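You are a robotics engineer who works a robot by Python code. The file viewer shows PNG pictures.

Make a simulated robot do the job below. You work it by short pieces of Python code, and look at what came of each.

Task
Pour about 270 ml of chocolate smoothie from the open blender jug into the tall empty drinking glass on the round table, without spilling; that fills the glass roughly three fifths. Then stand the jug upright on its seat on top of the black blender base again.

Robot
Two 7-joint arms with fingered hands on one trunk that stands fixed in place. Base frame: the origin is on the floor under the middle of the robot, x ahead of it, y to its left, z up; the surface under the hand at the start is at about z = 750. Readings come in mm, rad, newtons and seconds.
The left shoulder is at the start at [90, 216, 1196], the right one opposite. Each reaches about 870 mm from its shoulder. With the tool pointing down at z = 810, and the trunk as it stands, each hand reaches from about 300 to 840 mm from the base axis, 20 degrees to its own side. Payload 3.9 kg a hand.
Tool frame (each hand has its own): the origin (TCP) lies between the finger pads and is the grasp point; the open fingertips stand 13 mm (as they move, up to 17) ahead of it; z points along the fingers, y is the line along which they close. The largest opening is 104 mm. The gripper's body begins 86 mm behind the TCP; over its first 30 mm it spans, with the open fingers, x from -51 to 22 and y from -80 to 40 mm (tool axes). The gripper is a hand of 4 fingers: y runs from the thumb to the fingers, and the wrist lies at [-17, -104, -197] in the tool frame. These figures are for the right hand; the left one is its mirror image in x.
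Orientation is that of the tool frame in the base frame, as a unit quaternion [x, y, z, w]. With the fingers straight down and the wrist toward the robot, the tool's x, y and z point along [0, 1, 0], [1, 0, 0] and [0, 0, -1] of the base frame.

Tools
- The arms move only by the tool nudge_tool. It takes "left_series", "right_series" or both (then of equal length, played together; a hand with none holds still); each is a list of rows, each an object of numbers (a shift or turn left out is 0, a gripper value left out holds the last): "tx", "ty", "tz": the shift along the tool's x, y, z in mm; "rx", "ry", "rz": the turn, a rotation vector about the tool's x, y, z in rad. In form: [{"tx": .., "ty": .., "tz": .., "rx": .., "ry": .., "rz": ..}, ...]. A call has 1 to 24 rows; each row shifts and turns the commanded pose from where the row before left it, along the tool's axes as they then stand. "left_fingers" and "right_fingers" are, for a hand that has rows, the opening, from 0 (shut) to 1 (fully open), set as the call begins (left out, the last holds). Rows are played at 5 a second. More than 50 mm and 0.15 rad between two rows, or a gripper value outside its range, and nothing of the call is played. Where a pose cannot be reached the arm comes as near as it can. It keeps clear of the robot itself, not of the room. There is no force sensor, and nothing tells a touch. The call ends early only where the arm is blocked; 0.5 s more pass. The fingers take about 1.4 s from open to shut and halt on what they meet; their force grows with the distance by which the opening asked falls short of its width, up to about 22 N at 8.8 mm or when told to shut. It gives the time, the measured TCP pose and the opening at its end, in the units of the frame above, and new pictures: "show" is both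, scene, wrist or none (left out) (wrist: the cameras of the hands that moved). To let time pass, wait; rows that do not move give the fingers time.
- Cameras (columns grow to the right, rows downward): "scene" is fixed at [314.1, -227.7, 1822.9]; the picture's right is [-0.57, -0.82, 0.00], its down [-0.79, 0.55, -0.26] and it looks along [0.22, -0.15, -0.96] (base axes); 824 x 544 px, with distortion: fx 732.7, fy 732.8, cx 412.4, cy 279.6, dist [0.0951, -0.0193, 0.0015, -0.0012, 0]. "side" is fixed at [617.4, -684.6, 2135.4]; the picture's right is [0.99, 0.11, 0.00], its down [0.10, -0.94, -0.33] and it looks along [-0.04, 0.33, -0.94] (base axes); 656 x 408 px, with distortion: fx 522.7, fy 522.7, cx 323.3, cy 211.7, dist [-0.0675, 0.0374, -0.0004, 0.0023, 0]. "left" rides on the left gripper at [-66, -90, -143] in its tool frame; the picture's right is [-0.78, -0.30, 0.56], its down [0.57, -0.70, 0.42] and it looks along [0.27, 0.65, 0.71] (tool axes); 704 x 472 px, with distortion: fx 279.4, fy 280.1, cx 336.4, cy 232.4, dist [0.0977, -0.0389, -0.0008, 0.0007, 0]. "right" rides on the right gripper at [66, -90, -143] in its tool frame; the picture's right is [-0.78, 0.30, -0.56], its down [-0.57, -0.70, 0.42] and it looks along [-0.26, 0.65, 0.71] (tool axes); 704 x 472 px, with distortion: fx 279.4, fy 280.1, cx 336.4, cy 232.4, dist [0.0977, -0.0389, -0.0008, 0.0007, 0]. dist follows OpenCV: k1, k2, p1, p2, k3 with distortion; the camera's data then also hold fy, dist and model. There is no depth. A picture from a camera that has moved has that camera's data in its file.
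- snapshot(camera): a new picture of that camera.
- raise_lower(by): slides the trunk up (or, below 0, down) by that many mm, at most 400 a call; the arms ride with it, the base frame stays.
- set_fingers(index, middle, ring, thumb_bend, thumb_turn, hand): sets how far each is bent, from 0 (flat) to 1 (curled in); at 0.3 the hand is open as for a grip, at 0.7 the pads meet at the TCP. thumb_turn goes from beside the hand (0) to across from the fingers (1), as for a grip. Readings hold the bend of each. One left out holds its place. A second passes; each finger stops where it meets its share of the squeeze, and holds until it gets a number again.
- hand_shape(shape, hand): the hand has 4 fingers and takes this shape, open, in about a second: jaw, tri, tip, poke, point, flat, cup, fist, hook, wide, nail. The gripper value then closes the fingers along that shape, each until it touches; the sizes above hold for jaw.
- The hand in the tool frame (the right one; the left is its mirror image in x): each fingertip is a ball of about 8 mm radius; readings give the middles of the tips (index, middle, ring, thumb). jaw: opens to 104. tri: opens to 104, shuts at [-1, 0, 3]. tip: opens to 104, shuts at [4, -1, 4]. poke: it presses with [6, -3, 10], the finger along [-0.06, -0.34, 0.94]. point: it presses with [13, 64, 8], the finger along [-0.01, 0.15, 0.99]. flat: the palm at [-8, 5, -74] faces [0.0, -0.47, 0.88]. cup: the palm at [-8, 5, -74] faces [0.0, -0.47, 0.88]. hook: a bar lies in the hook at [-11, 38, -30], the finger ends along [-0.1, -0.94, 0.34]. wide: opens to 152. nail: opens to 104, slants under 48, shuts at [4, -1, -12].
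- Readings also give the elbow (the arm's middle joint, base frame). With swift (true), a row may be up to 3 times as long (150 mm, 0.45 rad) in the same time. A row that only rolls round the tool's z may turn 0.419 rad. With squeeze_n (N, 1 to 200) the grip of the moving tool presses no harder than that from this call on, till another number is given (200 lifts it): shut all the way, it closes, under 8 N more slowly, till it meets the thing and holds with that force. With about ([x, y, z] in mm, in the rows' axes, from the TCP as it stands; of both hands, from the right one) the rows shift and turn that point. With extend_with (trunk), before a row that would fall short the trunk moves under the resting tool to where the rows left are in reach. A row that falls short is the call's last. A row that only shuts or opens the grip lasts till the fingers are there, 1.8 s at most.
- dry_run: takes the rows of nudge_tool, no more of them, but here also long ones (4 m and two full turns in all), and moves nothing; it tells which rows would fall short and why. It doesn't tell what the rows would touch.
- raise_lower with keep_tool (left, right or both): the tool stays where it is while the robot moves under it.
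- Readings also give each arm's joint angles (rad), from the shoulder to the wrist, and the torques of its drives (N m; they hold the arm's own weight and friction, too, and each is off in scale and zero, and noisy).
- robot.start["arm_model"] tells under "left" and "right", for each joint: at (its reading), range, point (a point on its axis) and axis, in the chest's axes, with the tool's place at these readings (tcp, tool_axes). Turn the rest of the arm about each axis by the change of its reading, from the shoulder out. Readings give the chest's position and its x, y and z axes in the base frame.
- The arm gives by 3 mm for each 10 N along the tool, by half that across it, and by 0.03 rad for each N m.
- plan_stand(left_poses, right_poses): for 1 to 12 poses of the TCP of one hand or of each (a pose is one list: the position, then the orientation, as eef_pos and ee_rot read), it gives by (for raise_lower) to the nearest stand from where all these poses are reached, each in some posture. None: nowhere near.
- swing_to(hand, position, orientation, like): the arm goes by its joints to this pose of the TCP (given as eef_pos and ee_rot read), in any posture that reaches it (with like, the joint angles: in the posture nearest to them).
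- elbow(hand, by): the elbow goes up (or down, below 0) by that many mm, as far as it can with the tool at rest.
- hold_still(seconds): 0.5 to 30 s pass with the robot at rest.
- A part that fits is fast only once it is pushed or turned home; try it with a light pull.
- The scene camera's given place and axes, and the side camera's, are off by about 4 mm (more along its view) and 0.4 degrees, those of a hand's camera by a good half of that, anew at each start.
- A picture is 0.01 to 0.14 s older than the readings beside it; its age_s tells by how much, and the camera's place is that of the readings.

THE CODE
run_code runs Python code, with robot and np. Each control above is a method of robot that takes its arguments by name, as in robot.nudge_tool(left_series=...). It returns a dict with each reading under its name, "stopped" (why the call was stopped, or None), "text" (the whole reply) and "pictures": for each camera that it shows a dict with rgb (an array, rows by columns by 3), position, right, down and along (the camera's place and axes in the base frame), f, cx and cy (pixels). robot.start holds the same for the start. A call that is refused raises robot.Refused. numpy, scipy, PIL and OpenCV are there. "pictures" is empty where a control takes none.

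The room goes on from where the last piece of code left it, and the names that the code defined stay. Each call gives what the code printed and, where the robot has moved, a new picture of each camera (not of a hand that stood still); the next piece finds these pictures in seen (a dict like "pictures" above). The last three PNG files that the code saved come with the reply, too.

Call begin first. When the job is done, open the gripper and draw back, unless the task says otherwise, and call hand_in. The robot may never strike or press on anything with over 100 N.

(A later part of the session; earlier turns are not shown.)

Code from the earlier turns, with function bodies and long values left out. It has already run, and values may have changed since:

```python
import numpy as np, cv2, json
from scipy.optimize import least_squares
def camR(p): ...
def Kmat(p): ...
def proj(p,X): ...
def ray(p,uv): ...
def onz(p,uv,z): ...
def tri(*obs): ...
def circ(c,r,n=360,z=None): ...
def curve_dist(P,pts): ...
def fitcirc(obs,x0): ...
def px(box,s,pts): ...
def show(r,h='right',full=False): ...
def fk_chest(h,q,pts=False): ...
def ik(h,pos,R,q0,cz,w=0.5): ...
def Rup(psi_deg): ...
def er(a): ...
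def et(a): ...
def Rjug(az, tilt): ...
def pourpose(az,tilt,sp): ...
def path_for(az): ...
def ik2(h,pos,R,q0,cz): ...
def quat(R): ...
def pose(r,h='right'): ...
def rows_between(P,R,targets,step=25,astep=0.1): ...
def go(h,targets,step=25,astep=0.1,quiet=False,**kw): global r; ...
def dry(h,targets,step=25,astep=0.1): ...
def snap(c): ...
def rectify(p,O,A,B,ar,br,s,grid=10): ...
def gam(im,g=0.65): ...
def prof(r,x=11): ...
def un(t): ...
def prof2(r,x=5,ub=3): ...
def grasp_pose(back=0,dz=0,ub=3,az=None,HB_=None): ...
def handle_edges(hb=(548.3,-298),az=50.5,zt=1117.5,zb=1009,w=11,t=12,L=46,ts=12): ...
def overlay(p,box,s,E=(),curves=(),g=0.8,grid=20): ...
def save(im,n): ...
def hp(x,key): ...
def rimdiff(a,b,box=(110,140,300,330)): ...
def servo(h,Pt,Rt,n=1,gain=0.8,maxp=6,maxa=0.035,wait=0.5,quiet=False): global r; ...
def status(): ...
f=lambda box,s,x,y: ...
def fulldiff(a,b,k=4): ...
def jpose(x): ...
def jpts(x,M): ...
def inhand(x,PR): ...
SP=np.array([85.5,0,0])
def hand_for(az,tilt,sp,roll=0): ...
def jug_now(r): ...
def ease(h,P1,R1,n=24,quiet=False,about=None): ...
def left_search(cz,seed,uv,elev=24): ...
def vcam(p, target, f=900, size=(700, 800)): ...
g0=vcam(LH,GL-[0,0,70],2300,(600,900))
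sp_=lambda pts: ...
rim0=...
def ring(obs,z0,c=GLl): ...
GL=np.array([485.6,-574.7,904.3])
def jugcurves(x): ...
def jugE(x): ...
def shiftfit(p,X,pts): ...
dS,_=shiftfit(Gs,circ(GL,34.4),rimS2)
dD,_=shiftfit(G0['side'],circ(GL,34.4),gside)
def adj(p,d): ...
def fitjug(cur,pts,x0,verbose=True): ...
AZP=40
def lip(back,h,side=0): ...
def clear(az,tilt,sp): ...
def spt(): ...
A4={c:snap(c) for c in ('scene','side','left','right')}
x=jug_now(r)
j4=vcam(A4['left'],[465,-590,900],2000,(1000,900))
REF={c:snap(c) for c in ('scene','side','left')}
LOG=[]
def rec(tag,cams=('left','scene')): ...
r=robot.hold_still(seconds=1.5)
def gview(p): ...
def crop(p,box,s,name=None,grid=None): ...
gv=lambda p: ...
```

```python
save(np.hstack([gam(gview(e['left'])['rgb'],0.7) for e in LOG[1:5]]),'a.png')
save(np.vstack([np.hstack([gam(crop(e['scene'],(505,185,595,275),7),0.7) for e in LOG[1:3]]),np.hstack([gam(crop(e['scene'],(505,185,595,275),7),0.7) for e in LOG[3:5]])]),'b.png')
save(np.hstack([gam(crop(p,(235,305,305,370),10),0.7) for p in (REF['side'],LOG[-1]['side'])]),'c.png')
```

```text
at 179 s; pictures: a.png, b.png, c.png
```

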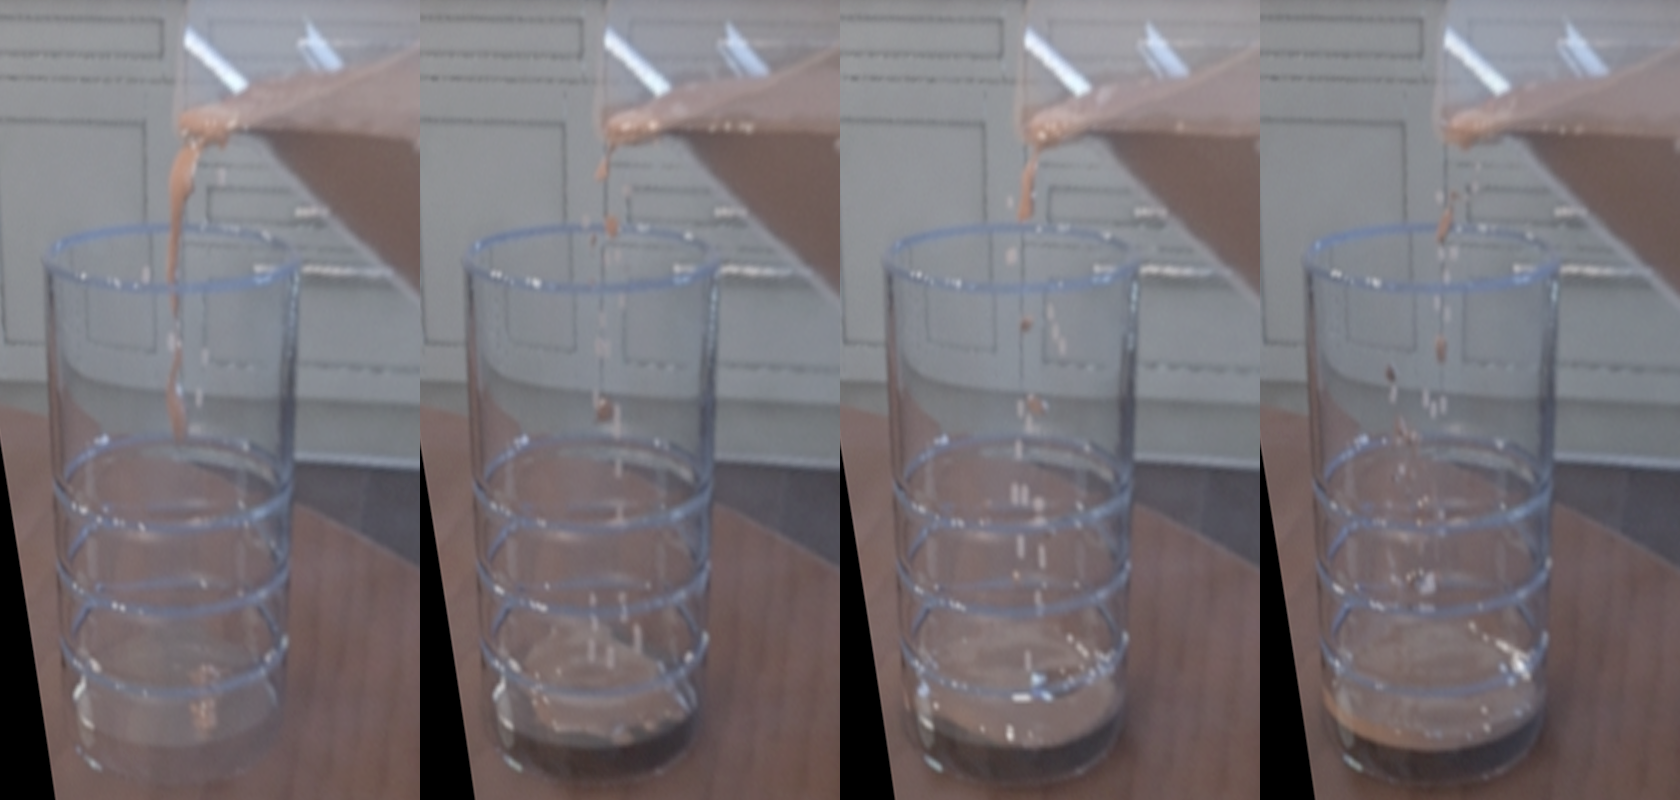

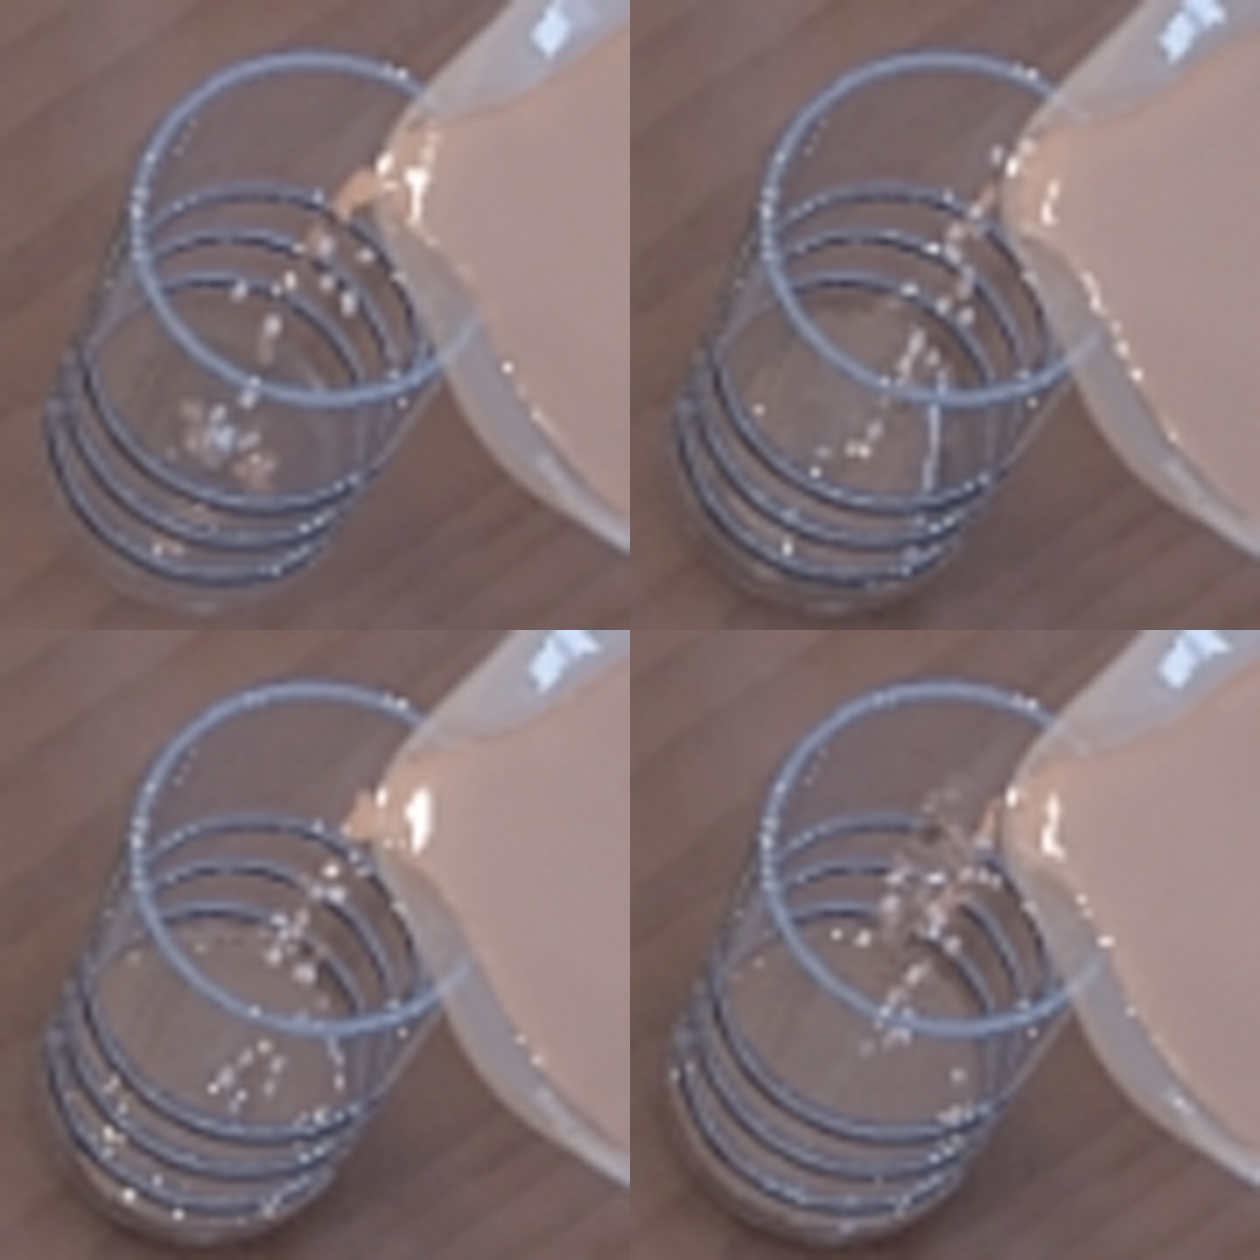

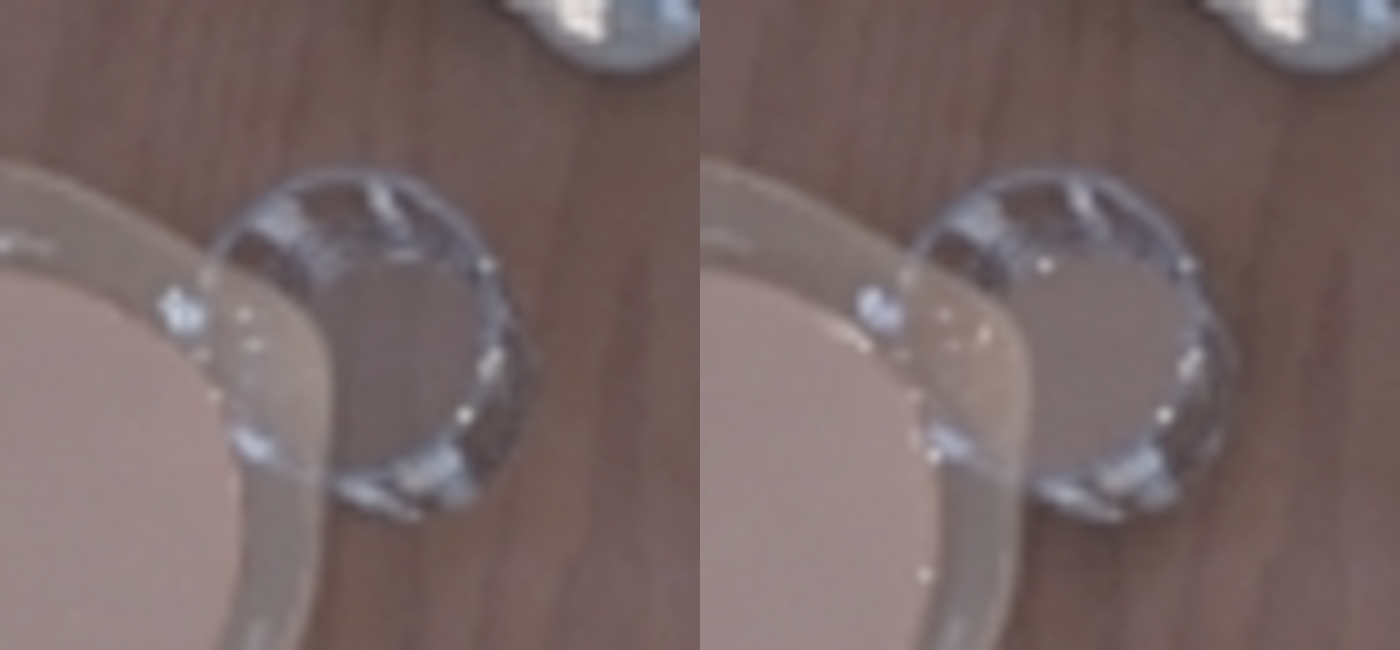

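```python
LOG2=LOG; LOG=[]
ease('right',*hand_for(AZP,48,lip(11,23,3)),about=spt(),n=10,quiet=True); rec('48')
for t in (48.5,49,49.5,50,50.5,51):
    go('right',[hand_for(AZP,t,lip(11,22,3))],quiet=True); rec(str(t))
ease('right',*hand_for(AZP,43,lip(10,26,3)),about=spt(),n=6,quiet=True); rec('back')
r=robot.hold_still(seconds=2); rec('rest',('left','scene','side'))
for e in LOG: print(e['tag'],e['t'],e['tilt'].round(2),e['lip'].round(1))
status()
save(np.hstack([gam(gview(e['left'])['rgb'],0.7) for e in LOG[0:7:2]]),'a.png')
save(np.hstack([gam(crop(gv(e['left']),(0,0,600,900),1,None,50),0.65) for e in LOG[-2:]]),'b.png')
save(np.hstack([gam(crop(e['scene'],(505,185,595,275),5),0.7) for e in LOG[0:7:2]]),'c.png')
```

```text
48 181.4 47.78 [-11.2  -3.2  24.6]
48.5 182.0 48.37 [-11.6  -3.6  23.2]
49 182.7 48.92 [-11.3  -2.6  21.5]
49.5 183.3 49.34 [-11.1  -4.   23.3]
50 184.1 49.98 [-10.5  -5.5  23. ]
50.5 185.5 50.41 [-11.2  -3.7  22.9]
51 186.2 50.81 [-10.4  -3.9  22.4]
back 187.9 43.18 [-10.3  -4.8  25.9]
rest 190.1 42.96 [-10.2  -4.6  26.1]
    tau [-1.02 17.74  1.03 -8.75  2.35 -3.64  0.96] bend [0.96, 0.99, 1.0, 0.35, 0.0] [[7.5, -1.9, 28.0], [-11.1, -2.3, 23.0], [-29.9, -7.6, 17.9]]
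at 190 s; pictures: scene, right, side, a.png, b.png, c.png
```

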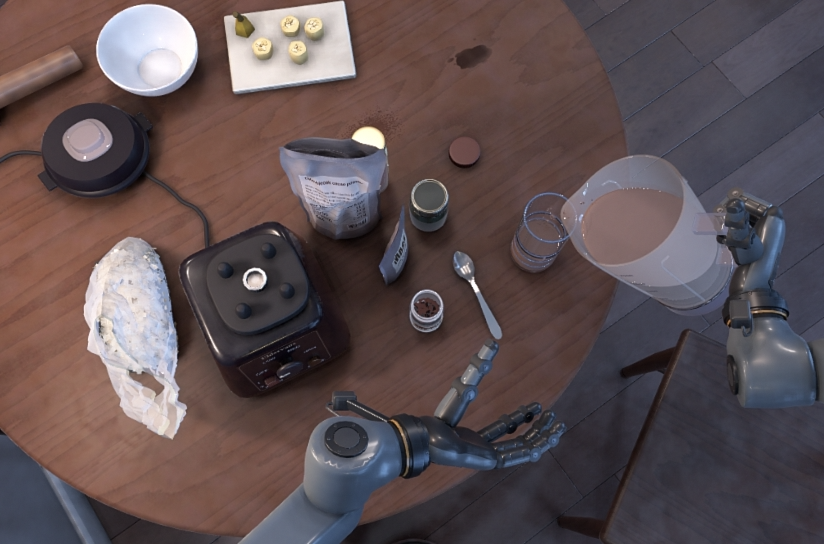

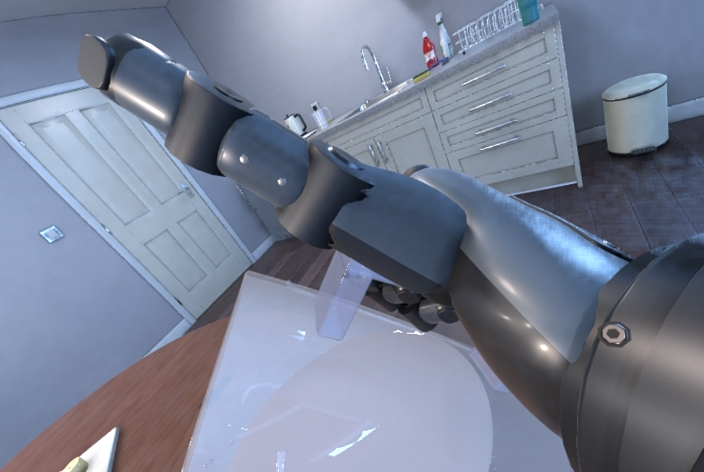

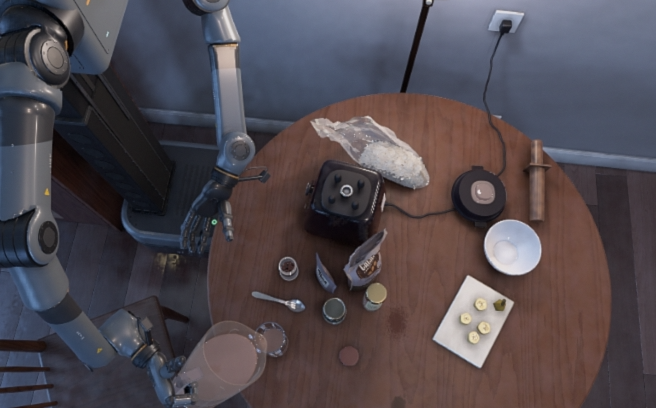

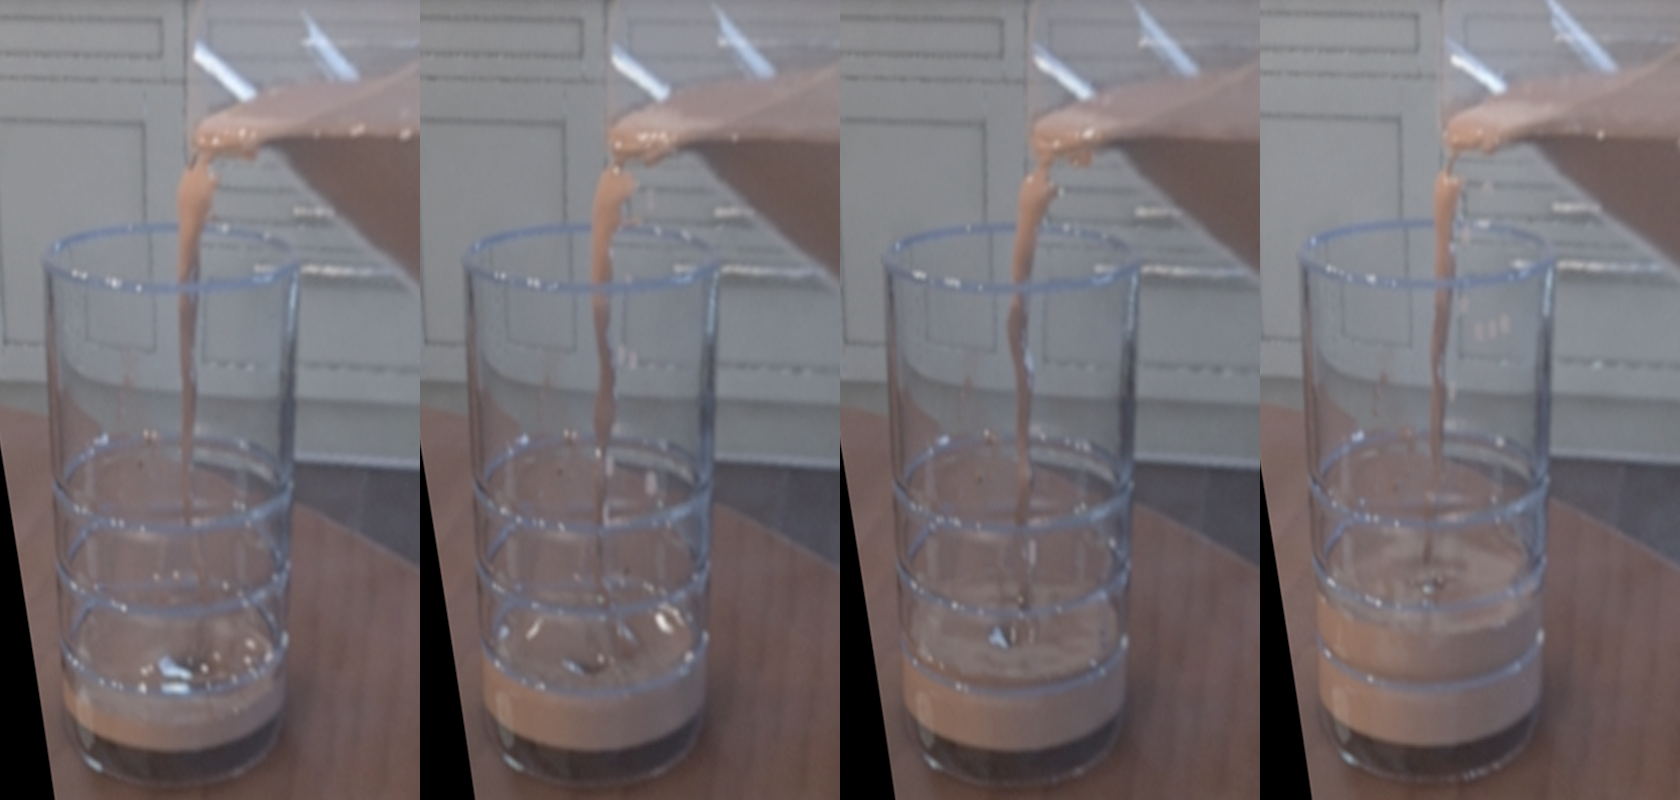

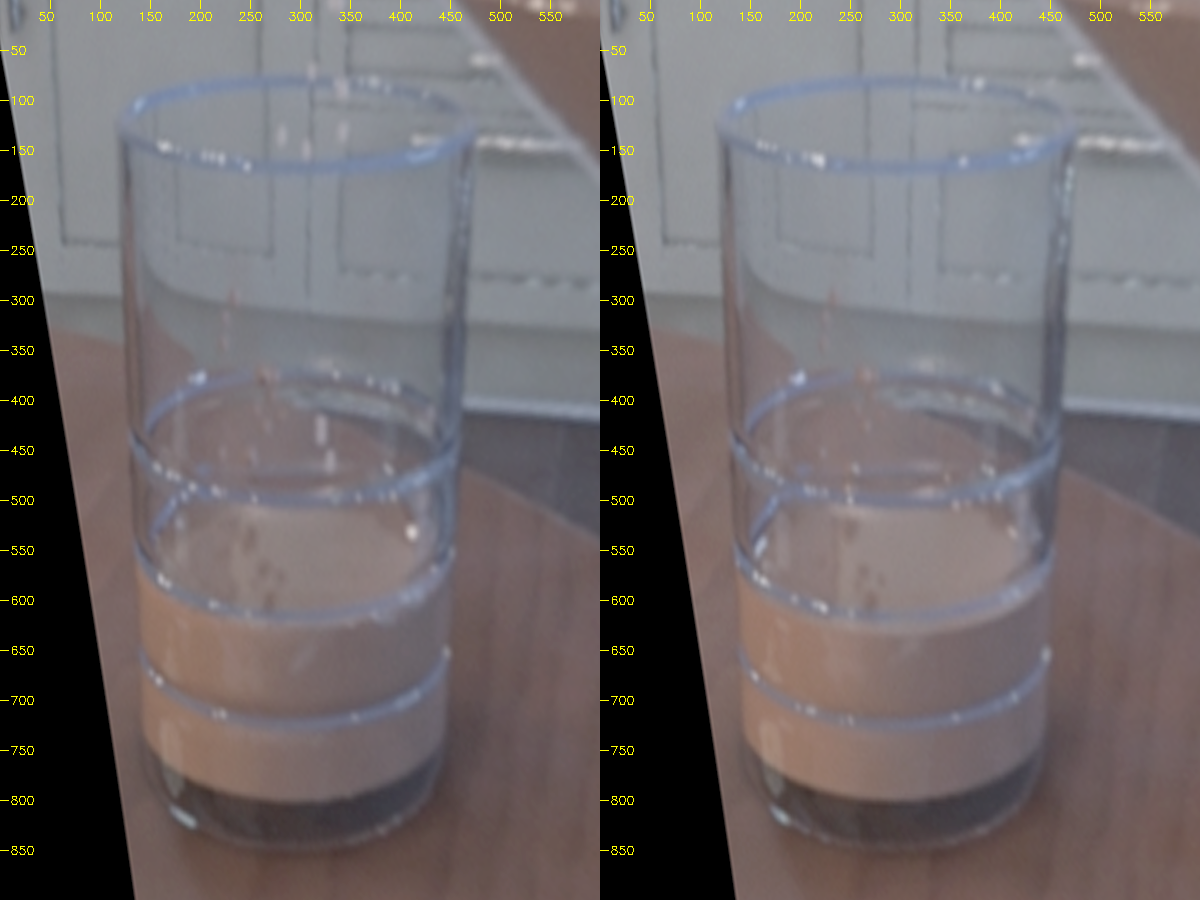

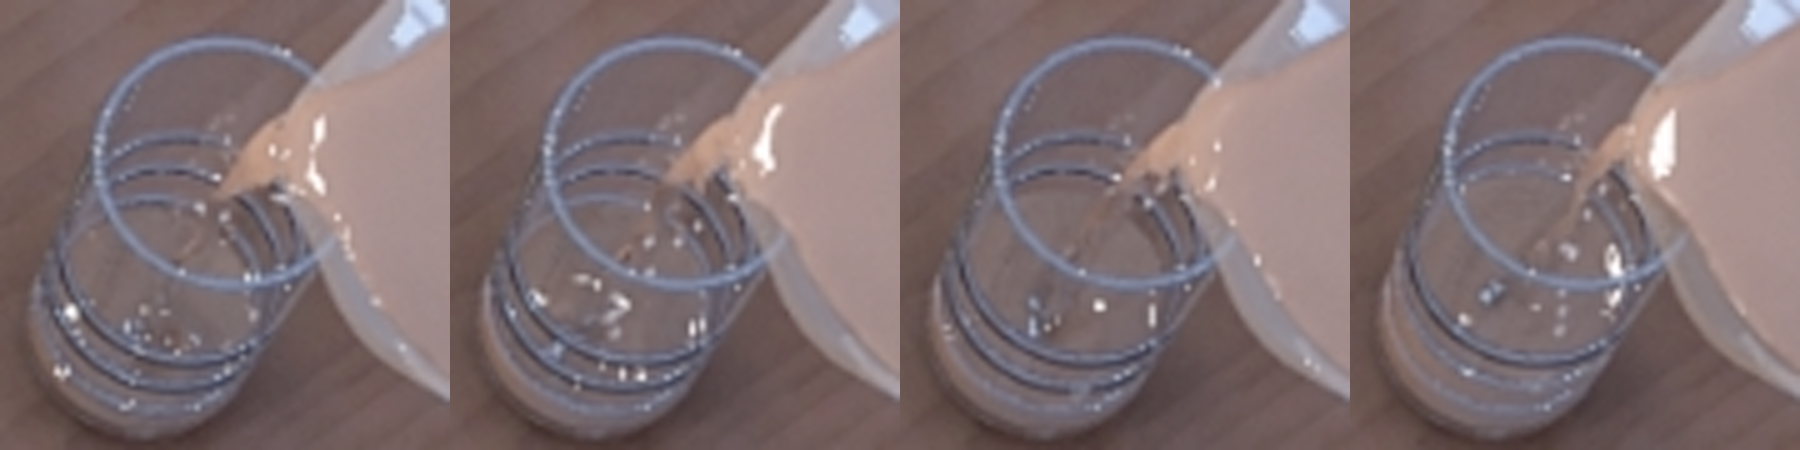

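```python
LOG3=LOG; LOG=[]
ease('right',*hand_for(AZP,51.2,lip(9,22,3)),about=spt(),n=10,quiet=True); rec('51.2')
for t in (51.7,52.2,52.7,53.1,53.5,53.9,54.3):
    go('right',[hand_for(AZP,t,lip(9,21,3))],quiet=True); rec(str(t))
ease('right',*hand_for(AZP,46,lip(8,24,3)),about=spt(),n=6,quiet=True); rec('back')
r=robot.hold_still(seconds=3); rec('rest',('left','scene','side'))
for e in LOG: print(e['tag'],e['t'],e['tilt'].round(2),e['lip'].round(1))
status()
save(np.hstack([gam(gview(e['left'])['rgb'],0.7) for e in LOG[1:8:2]]),'a.png')
save(np.hstack([gam(crop(gv(e['left']),(0,0,600,900),1,None,50),0.65) for e in LOG[-2:]]),'b.png')
save(np.hstack([gam(crop(LOG[-1]['scene'],(500,180,600,280),9,None,10),0.7),gam(crop(LOG[-1]['side'],(240,310,300,370),15,None,10),0.7)]),'c.png')
```

```text
51.2 193.1 51.25 [-10.   -3.3  21.6]
51.7 194.0 51.52 [-10.6  -1.3  21.3]
52.2 194.8 52.11 [-10.5  -2.9  20.8]
52.7 195.6 52.71 [-9.3 -3.3 21.3]
53.1 196.4 52.98 [-10.3  -2.4  21.1]
53.5 197.1 53.37 [-8.7 -2.4 21.8]
53.9 197.9 53.72 [-10.   -1.8  20.6]
54.3 198.4 54.06 [-10.1  -2.4  20.8]
back 200.1 45.94 [-8.4 -1.3 23.8]
rest 203.2 46.12 [-8.4 -1.6 23.6]
    tau [-1.46 17.32  1.   -8.6   2.12 -3.45  0.82] bend [0.96, 1.0, 1.0, 0.35, 0.0] [[7.5, -2.5, 28.1], [-10.8, -2.5, 22.7], [-30.2, -8.5, 18.1]]
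at 203 s; pictures: scene, right, side, a.png, b.png, c.png
```

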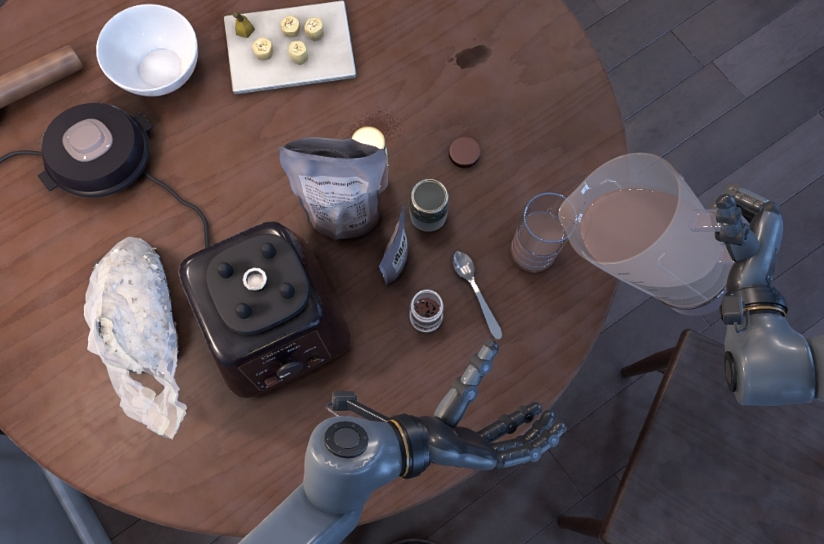

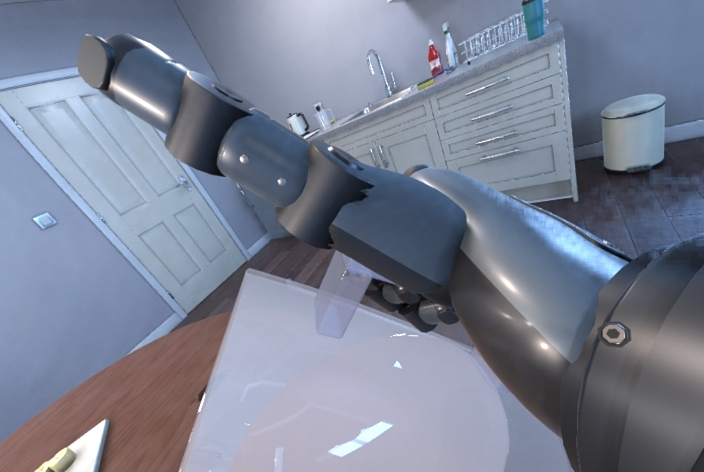

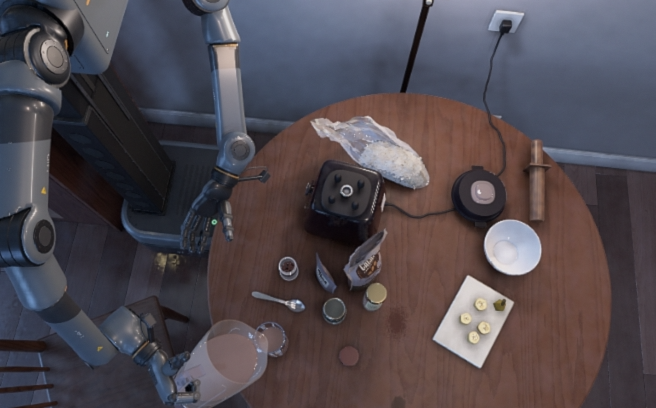

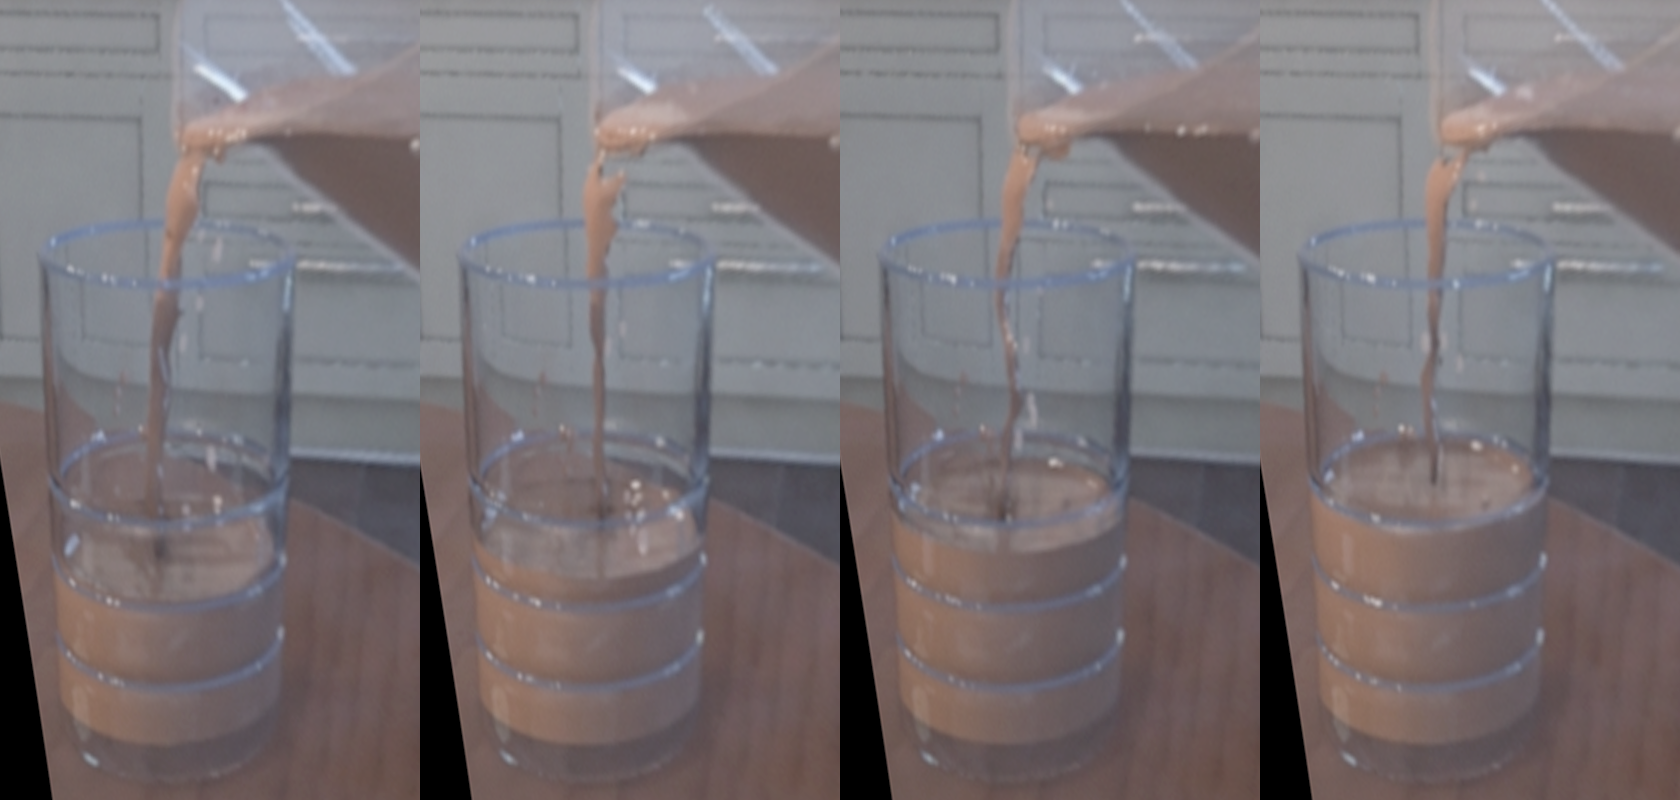

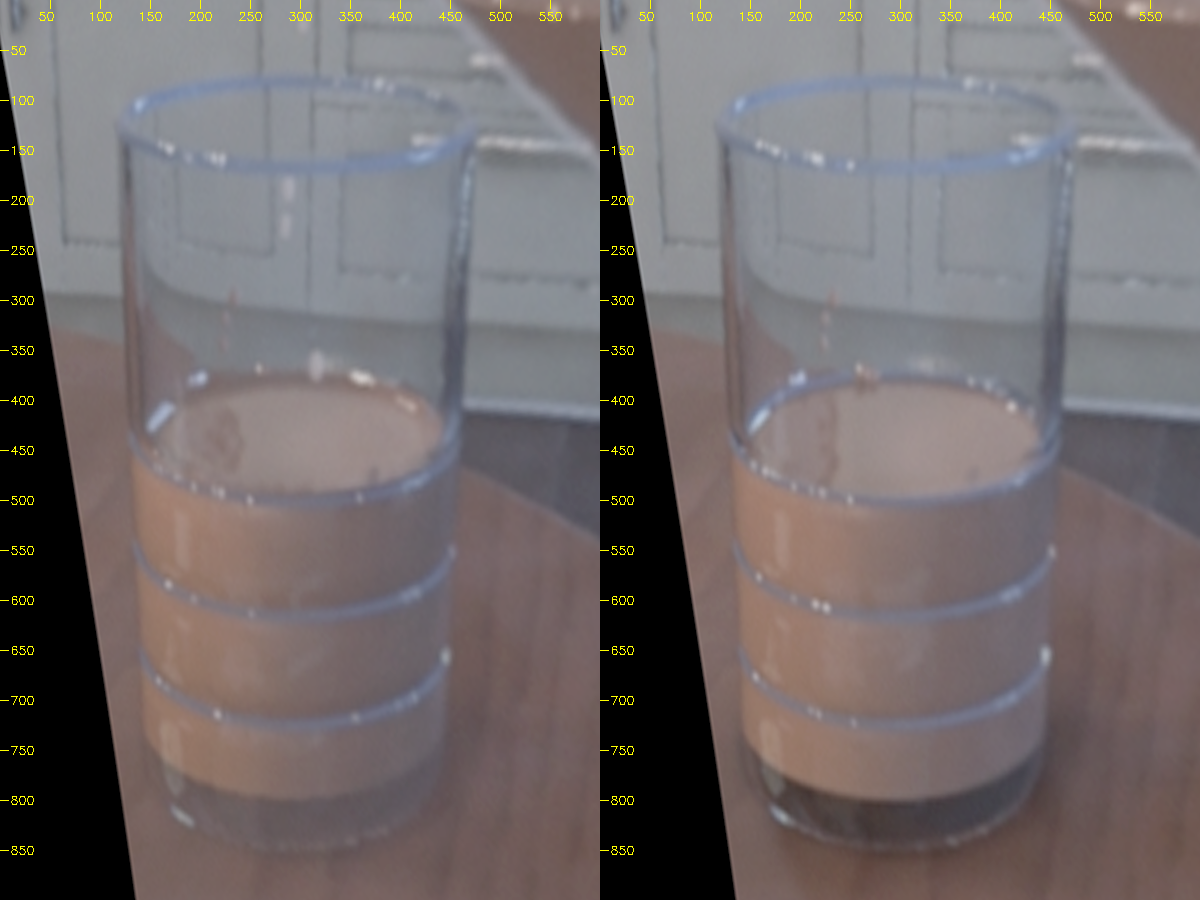

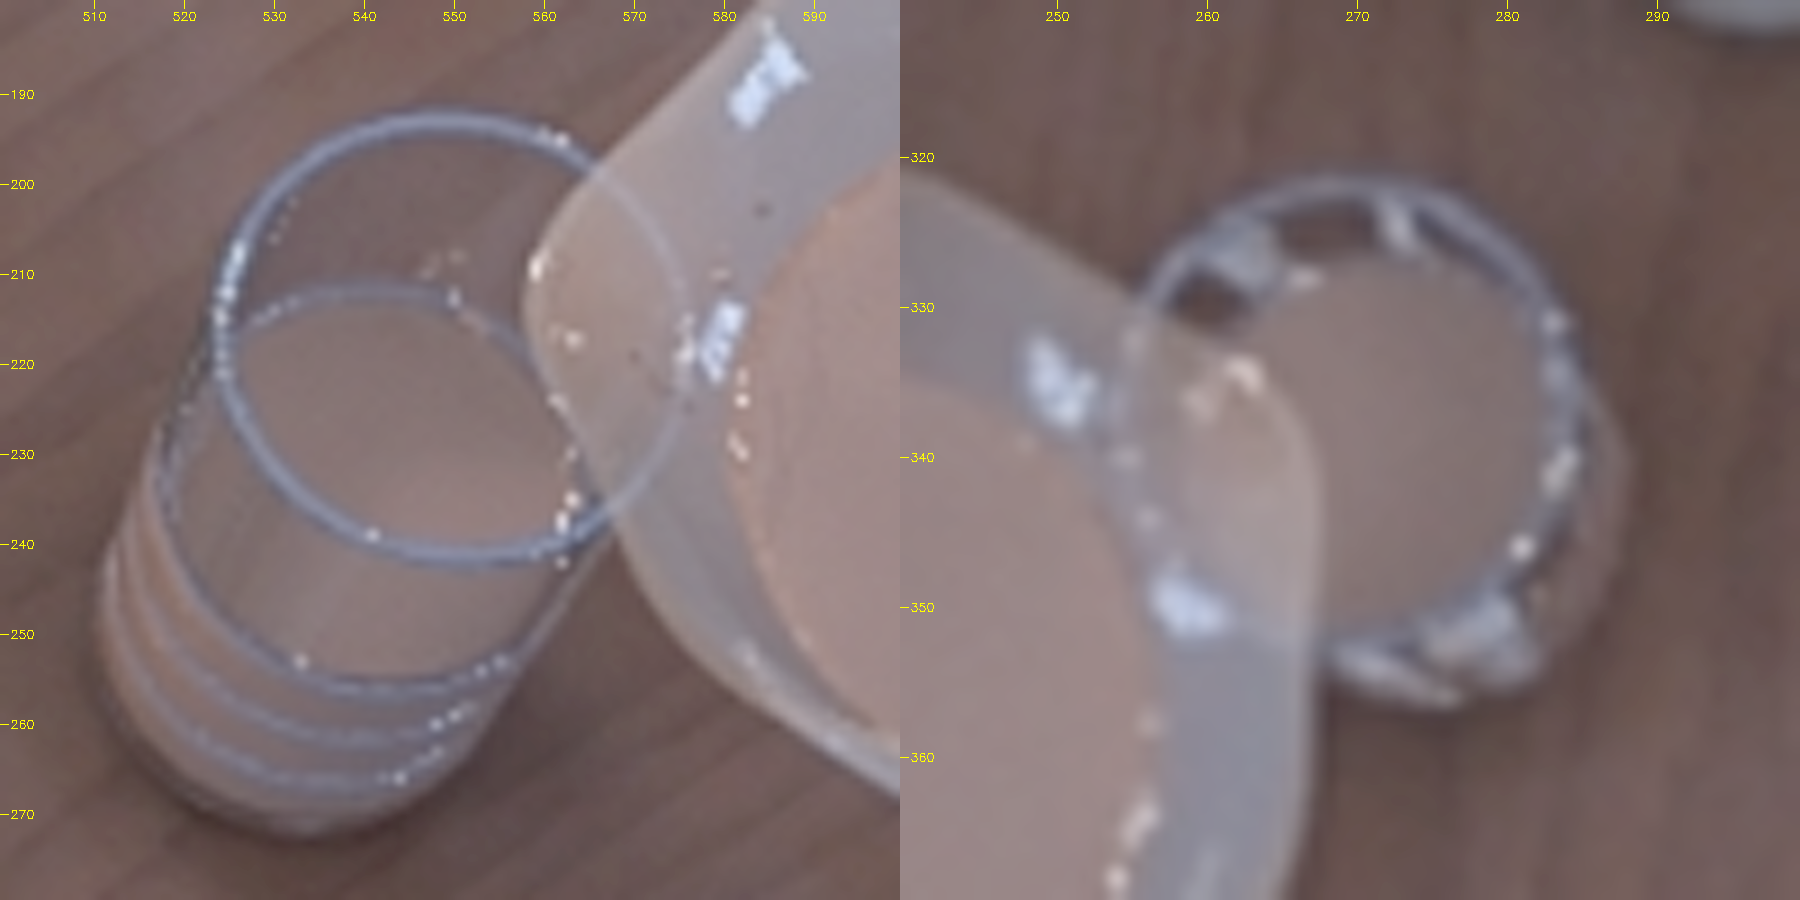

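```python
LOG4=LOG; LOG=[]
ease('right',*hand_for(AZP,54.8,lip(9,20,3)),about=spt(),n=10,quiet=True); rec('54.8')
for t in (55.2,55.6,55.9):
    go('right',[hand_for(AZP,t,lip(9,20,3))],quiet=True); rec(str(t))
ease('right',*hand_for(AZP,47,lip(8,24,3)),about=spt(),n=6,quiet=True); rec('back')
r=robot.hold_still(seconds=4); rec('rest',('left','scene','side'))
for e in LOG: print(e['tag'],e['t'],e['tilt'].round(2),e['lip'].round(1))
status()
save(np.hstack([gam(gview(e['left'])['rgb'],0.7) for e in LOG[0:4]]),'a.png')
save(np.hstack([gam(crop(gv(e['left']),(0,0,600,900),1,None,50),0.65) for e in LOG[-2:]]),'b.png')
save(np.hstack([gam(crop(LOG[-1]['scene'],(500,180,600,280),9,None,10),0.7)]),'c.png')
```

```text
54.8 205.7 54.84 [-9.5 -3.4 19.8]
55.2 206.5 55.03 [-9.4 -4.  20.4]
55.6 207.3 55.45 [-9.7 -2.2 20.6]
55.9 208.1 55.59 [-9.5 -1.7 22.6]
back 209.9 47.08 [-10.3  -2.3  24.3]
rest 214.0 47.25 [-10.4  -2.6  23.7]
    tau [-1.52 16.89  0.95 -8.44  2.05 -3.33  0.77] bend [0.96, 1.0, 1.0, 0.35, 0.0] [[7.5, -2.5, 28.1], [-10.8, -2.5, 22.7], [-30.1, -7.3, 18.0]]
at 214 s; pictures: scene, side, a.png, b.png, c.png
```

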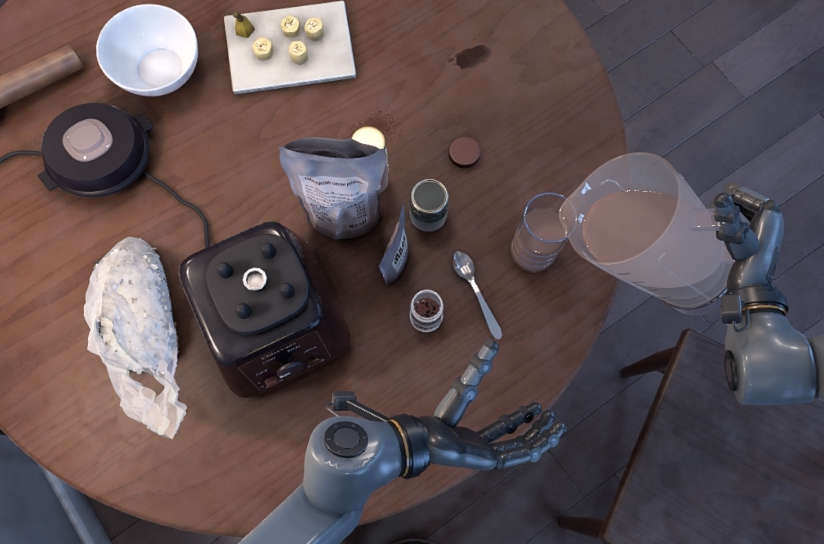

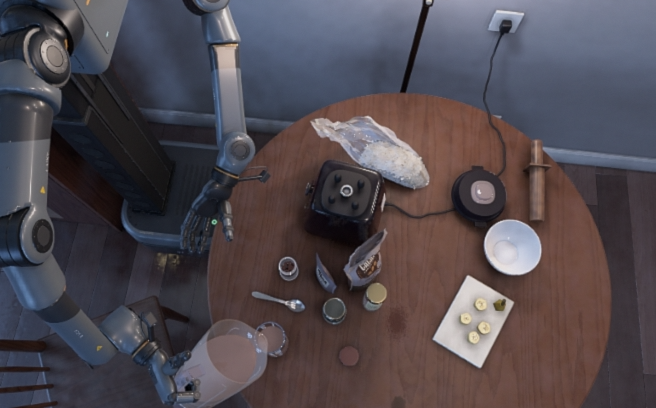

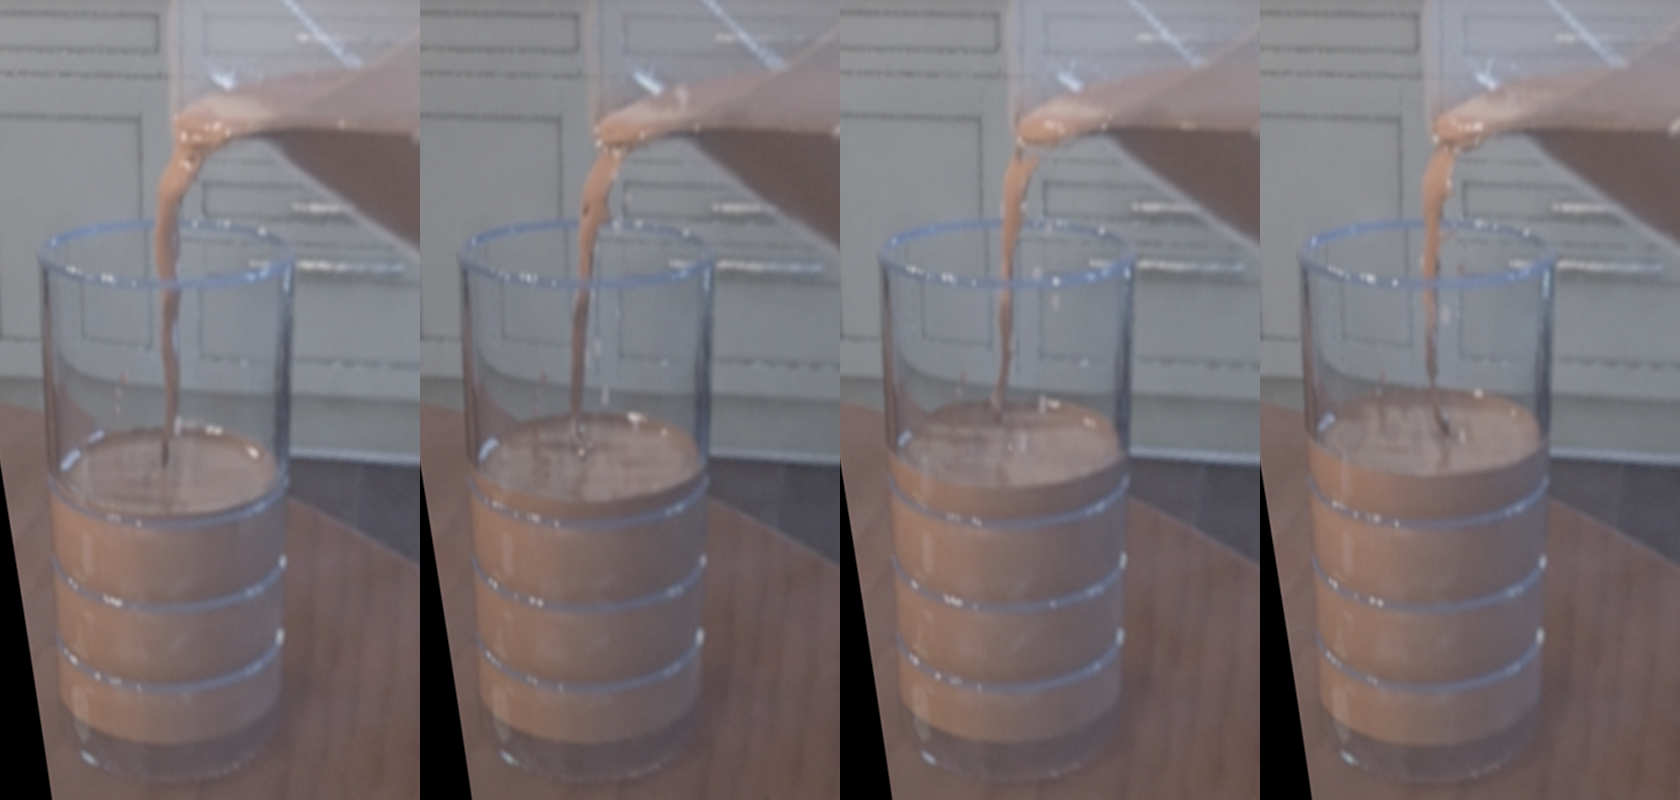

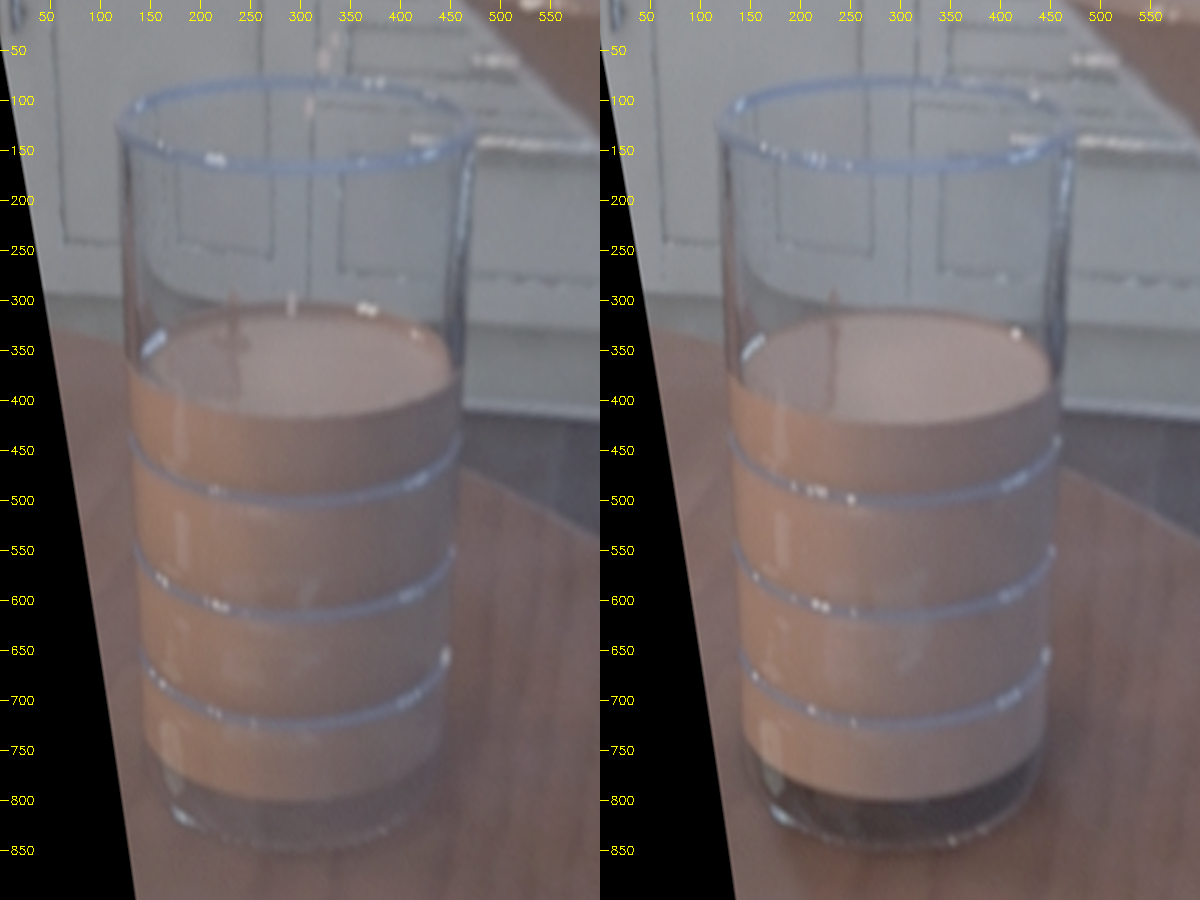

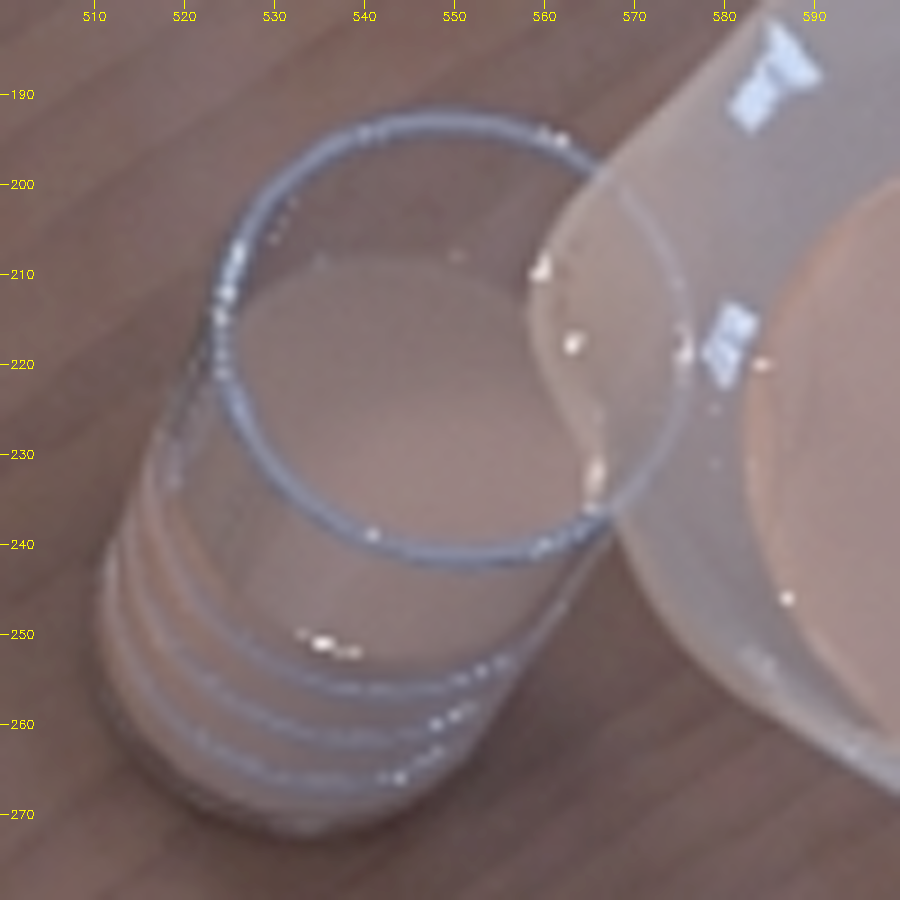

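```python
gg=gv(LOG[-1]['left'])
cc,_=fitcirc([(gg,[(119,127),(140,104),(200,86),(295,79),(400,89),(455,108),(472,131),(435,153),(365,163),(300,166),(215,159),(162,146)]),(g0,rim0)],[485,-574,904,34.4]); print('rim',cc)
top=ring([(gg,[(180,406),(240,419),(295,424),(360,418),(410,404),(200,325),(290,314),(380,322)])],850,cc); print('surface',top)
bot=least_squares(lambda v:curve_dist(proj(gg,circ([cc[0],cc[1],v[0]],33.0)),[(200,783),(250,796),(295,799),(350,793)]),[768]).x[0]
hh=top[0][0]-bot; print('bottom',bot,'height',hh,'fraction',hh/(cc[2]+1-bot),[round(np.pi*q*q*hh/1000) for q in (31.5,32,32.5,33)])
ease('right',*hand_for(AZP,38,lip(12,40,3)),about=spt(),n=14); r=robot.hold_still(seconds=3); status()
ease('right',*hand_for(AZP,27,lip(20,120,3)),about=spt(),n=20); r=robot.hold_still(seconds=3); status()
l_=snap('left')
save(gam(vcam(l_,[440,-610,930],1100,(900,900))['rgb'],0.7),'a.png')
```

```text
rim [ 485.367 -570.437  907.169   34.068]
surface (array([855.747,  31.092]), np.float64(2.4917879263547906))
bottom 770.4096320988745 height 85.33767989523358 fraction 0.6194703961073629 [266, 275, 283, 292]
right t 217.2 pos [ 380.6 -709.8  992.3] err [-0.119 -0.004 -0.799] rot err deg [-0.131 -0.003  0.23 ] q [0.302, 1.417, -1.824, 1.031, -0.927, -1.131, -1.559] cz 1411.4
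    tau [-2.01 17.07  0.45 -9.04  2.39 -3.4   0.95] bend [0.96, 1.0, 1.0, 0.35, 0.0] [[7.5, -2.5, 28.1], [-10.8, -2.5, 22.7], [-30.1, -7.3, 18.0]]
right t 224.3 pos [ 368.5 -719.6 1043.5] err [-1.142 -0.51   0.908] rot err deg [-0.144  0.354  0.104] q [0.284, 1.532, -1.796, 1.127, -0.976, -1.18, -1.36] cz 1411.4
    tau [-2.48 17.94  0.96 -8.64  2.58 -3.49  1.22] bend [0.96, 1.0, 1.0, 0.35, 0.0] [[7.5, -2.5, 28.1], [-10.8, -2.5, 22.7], [-30.1, -7.3, 18.0]]
at 227 s; pictures: scene, right, side, a.png
```

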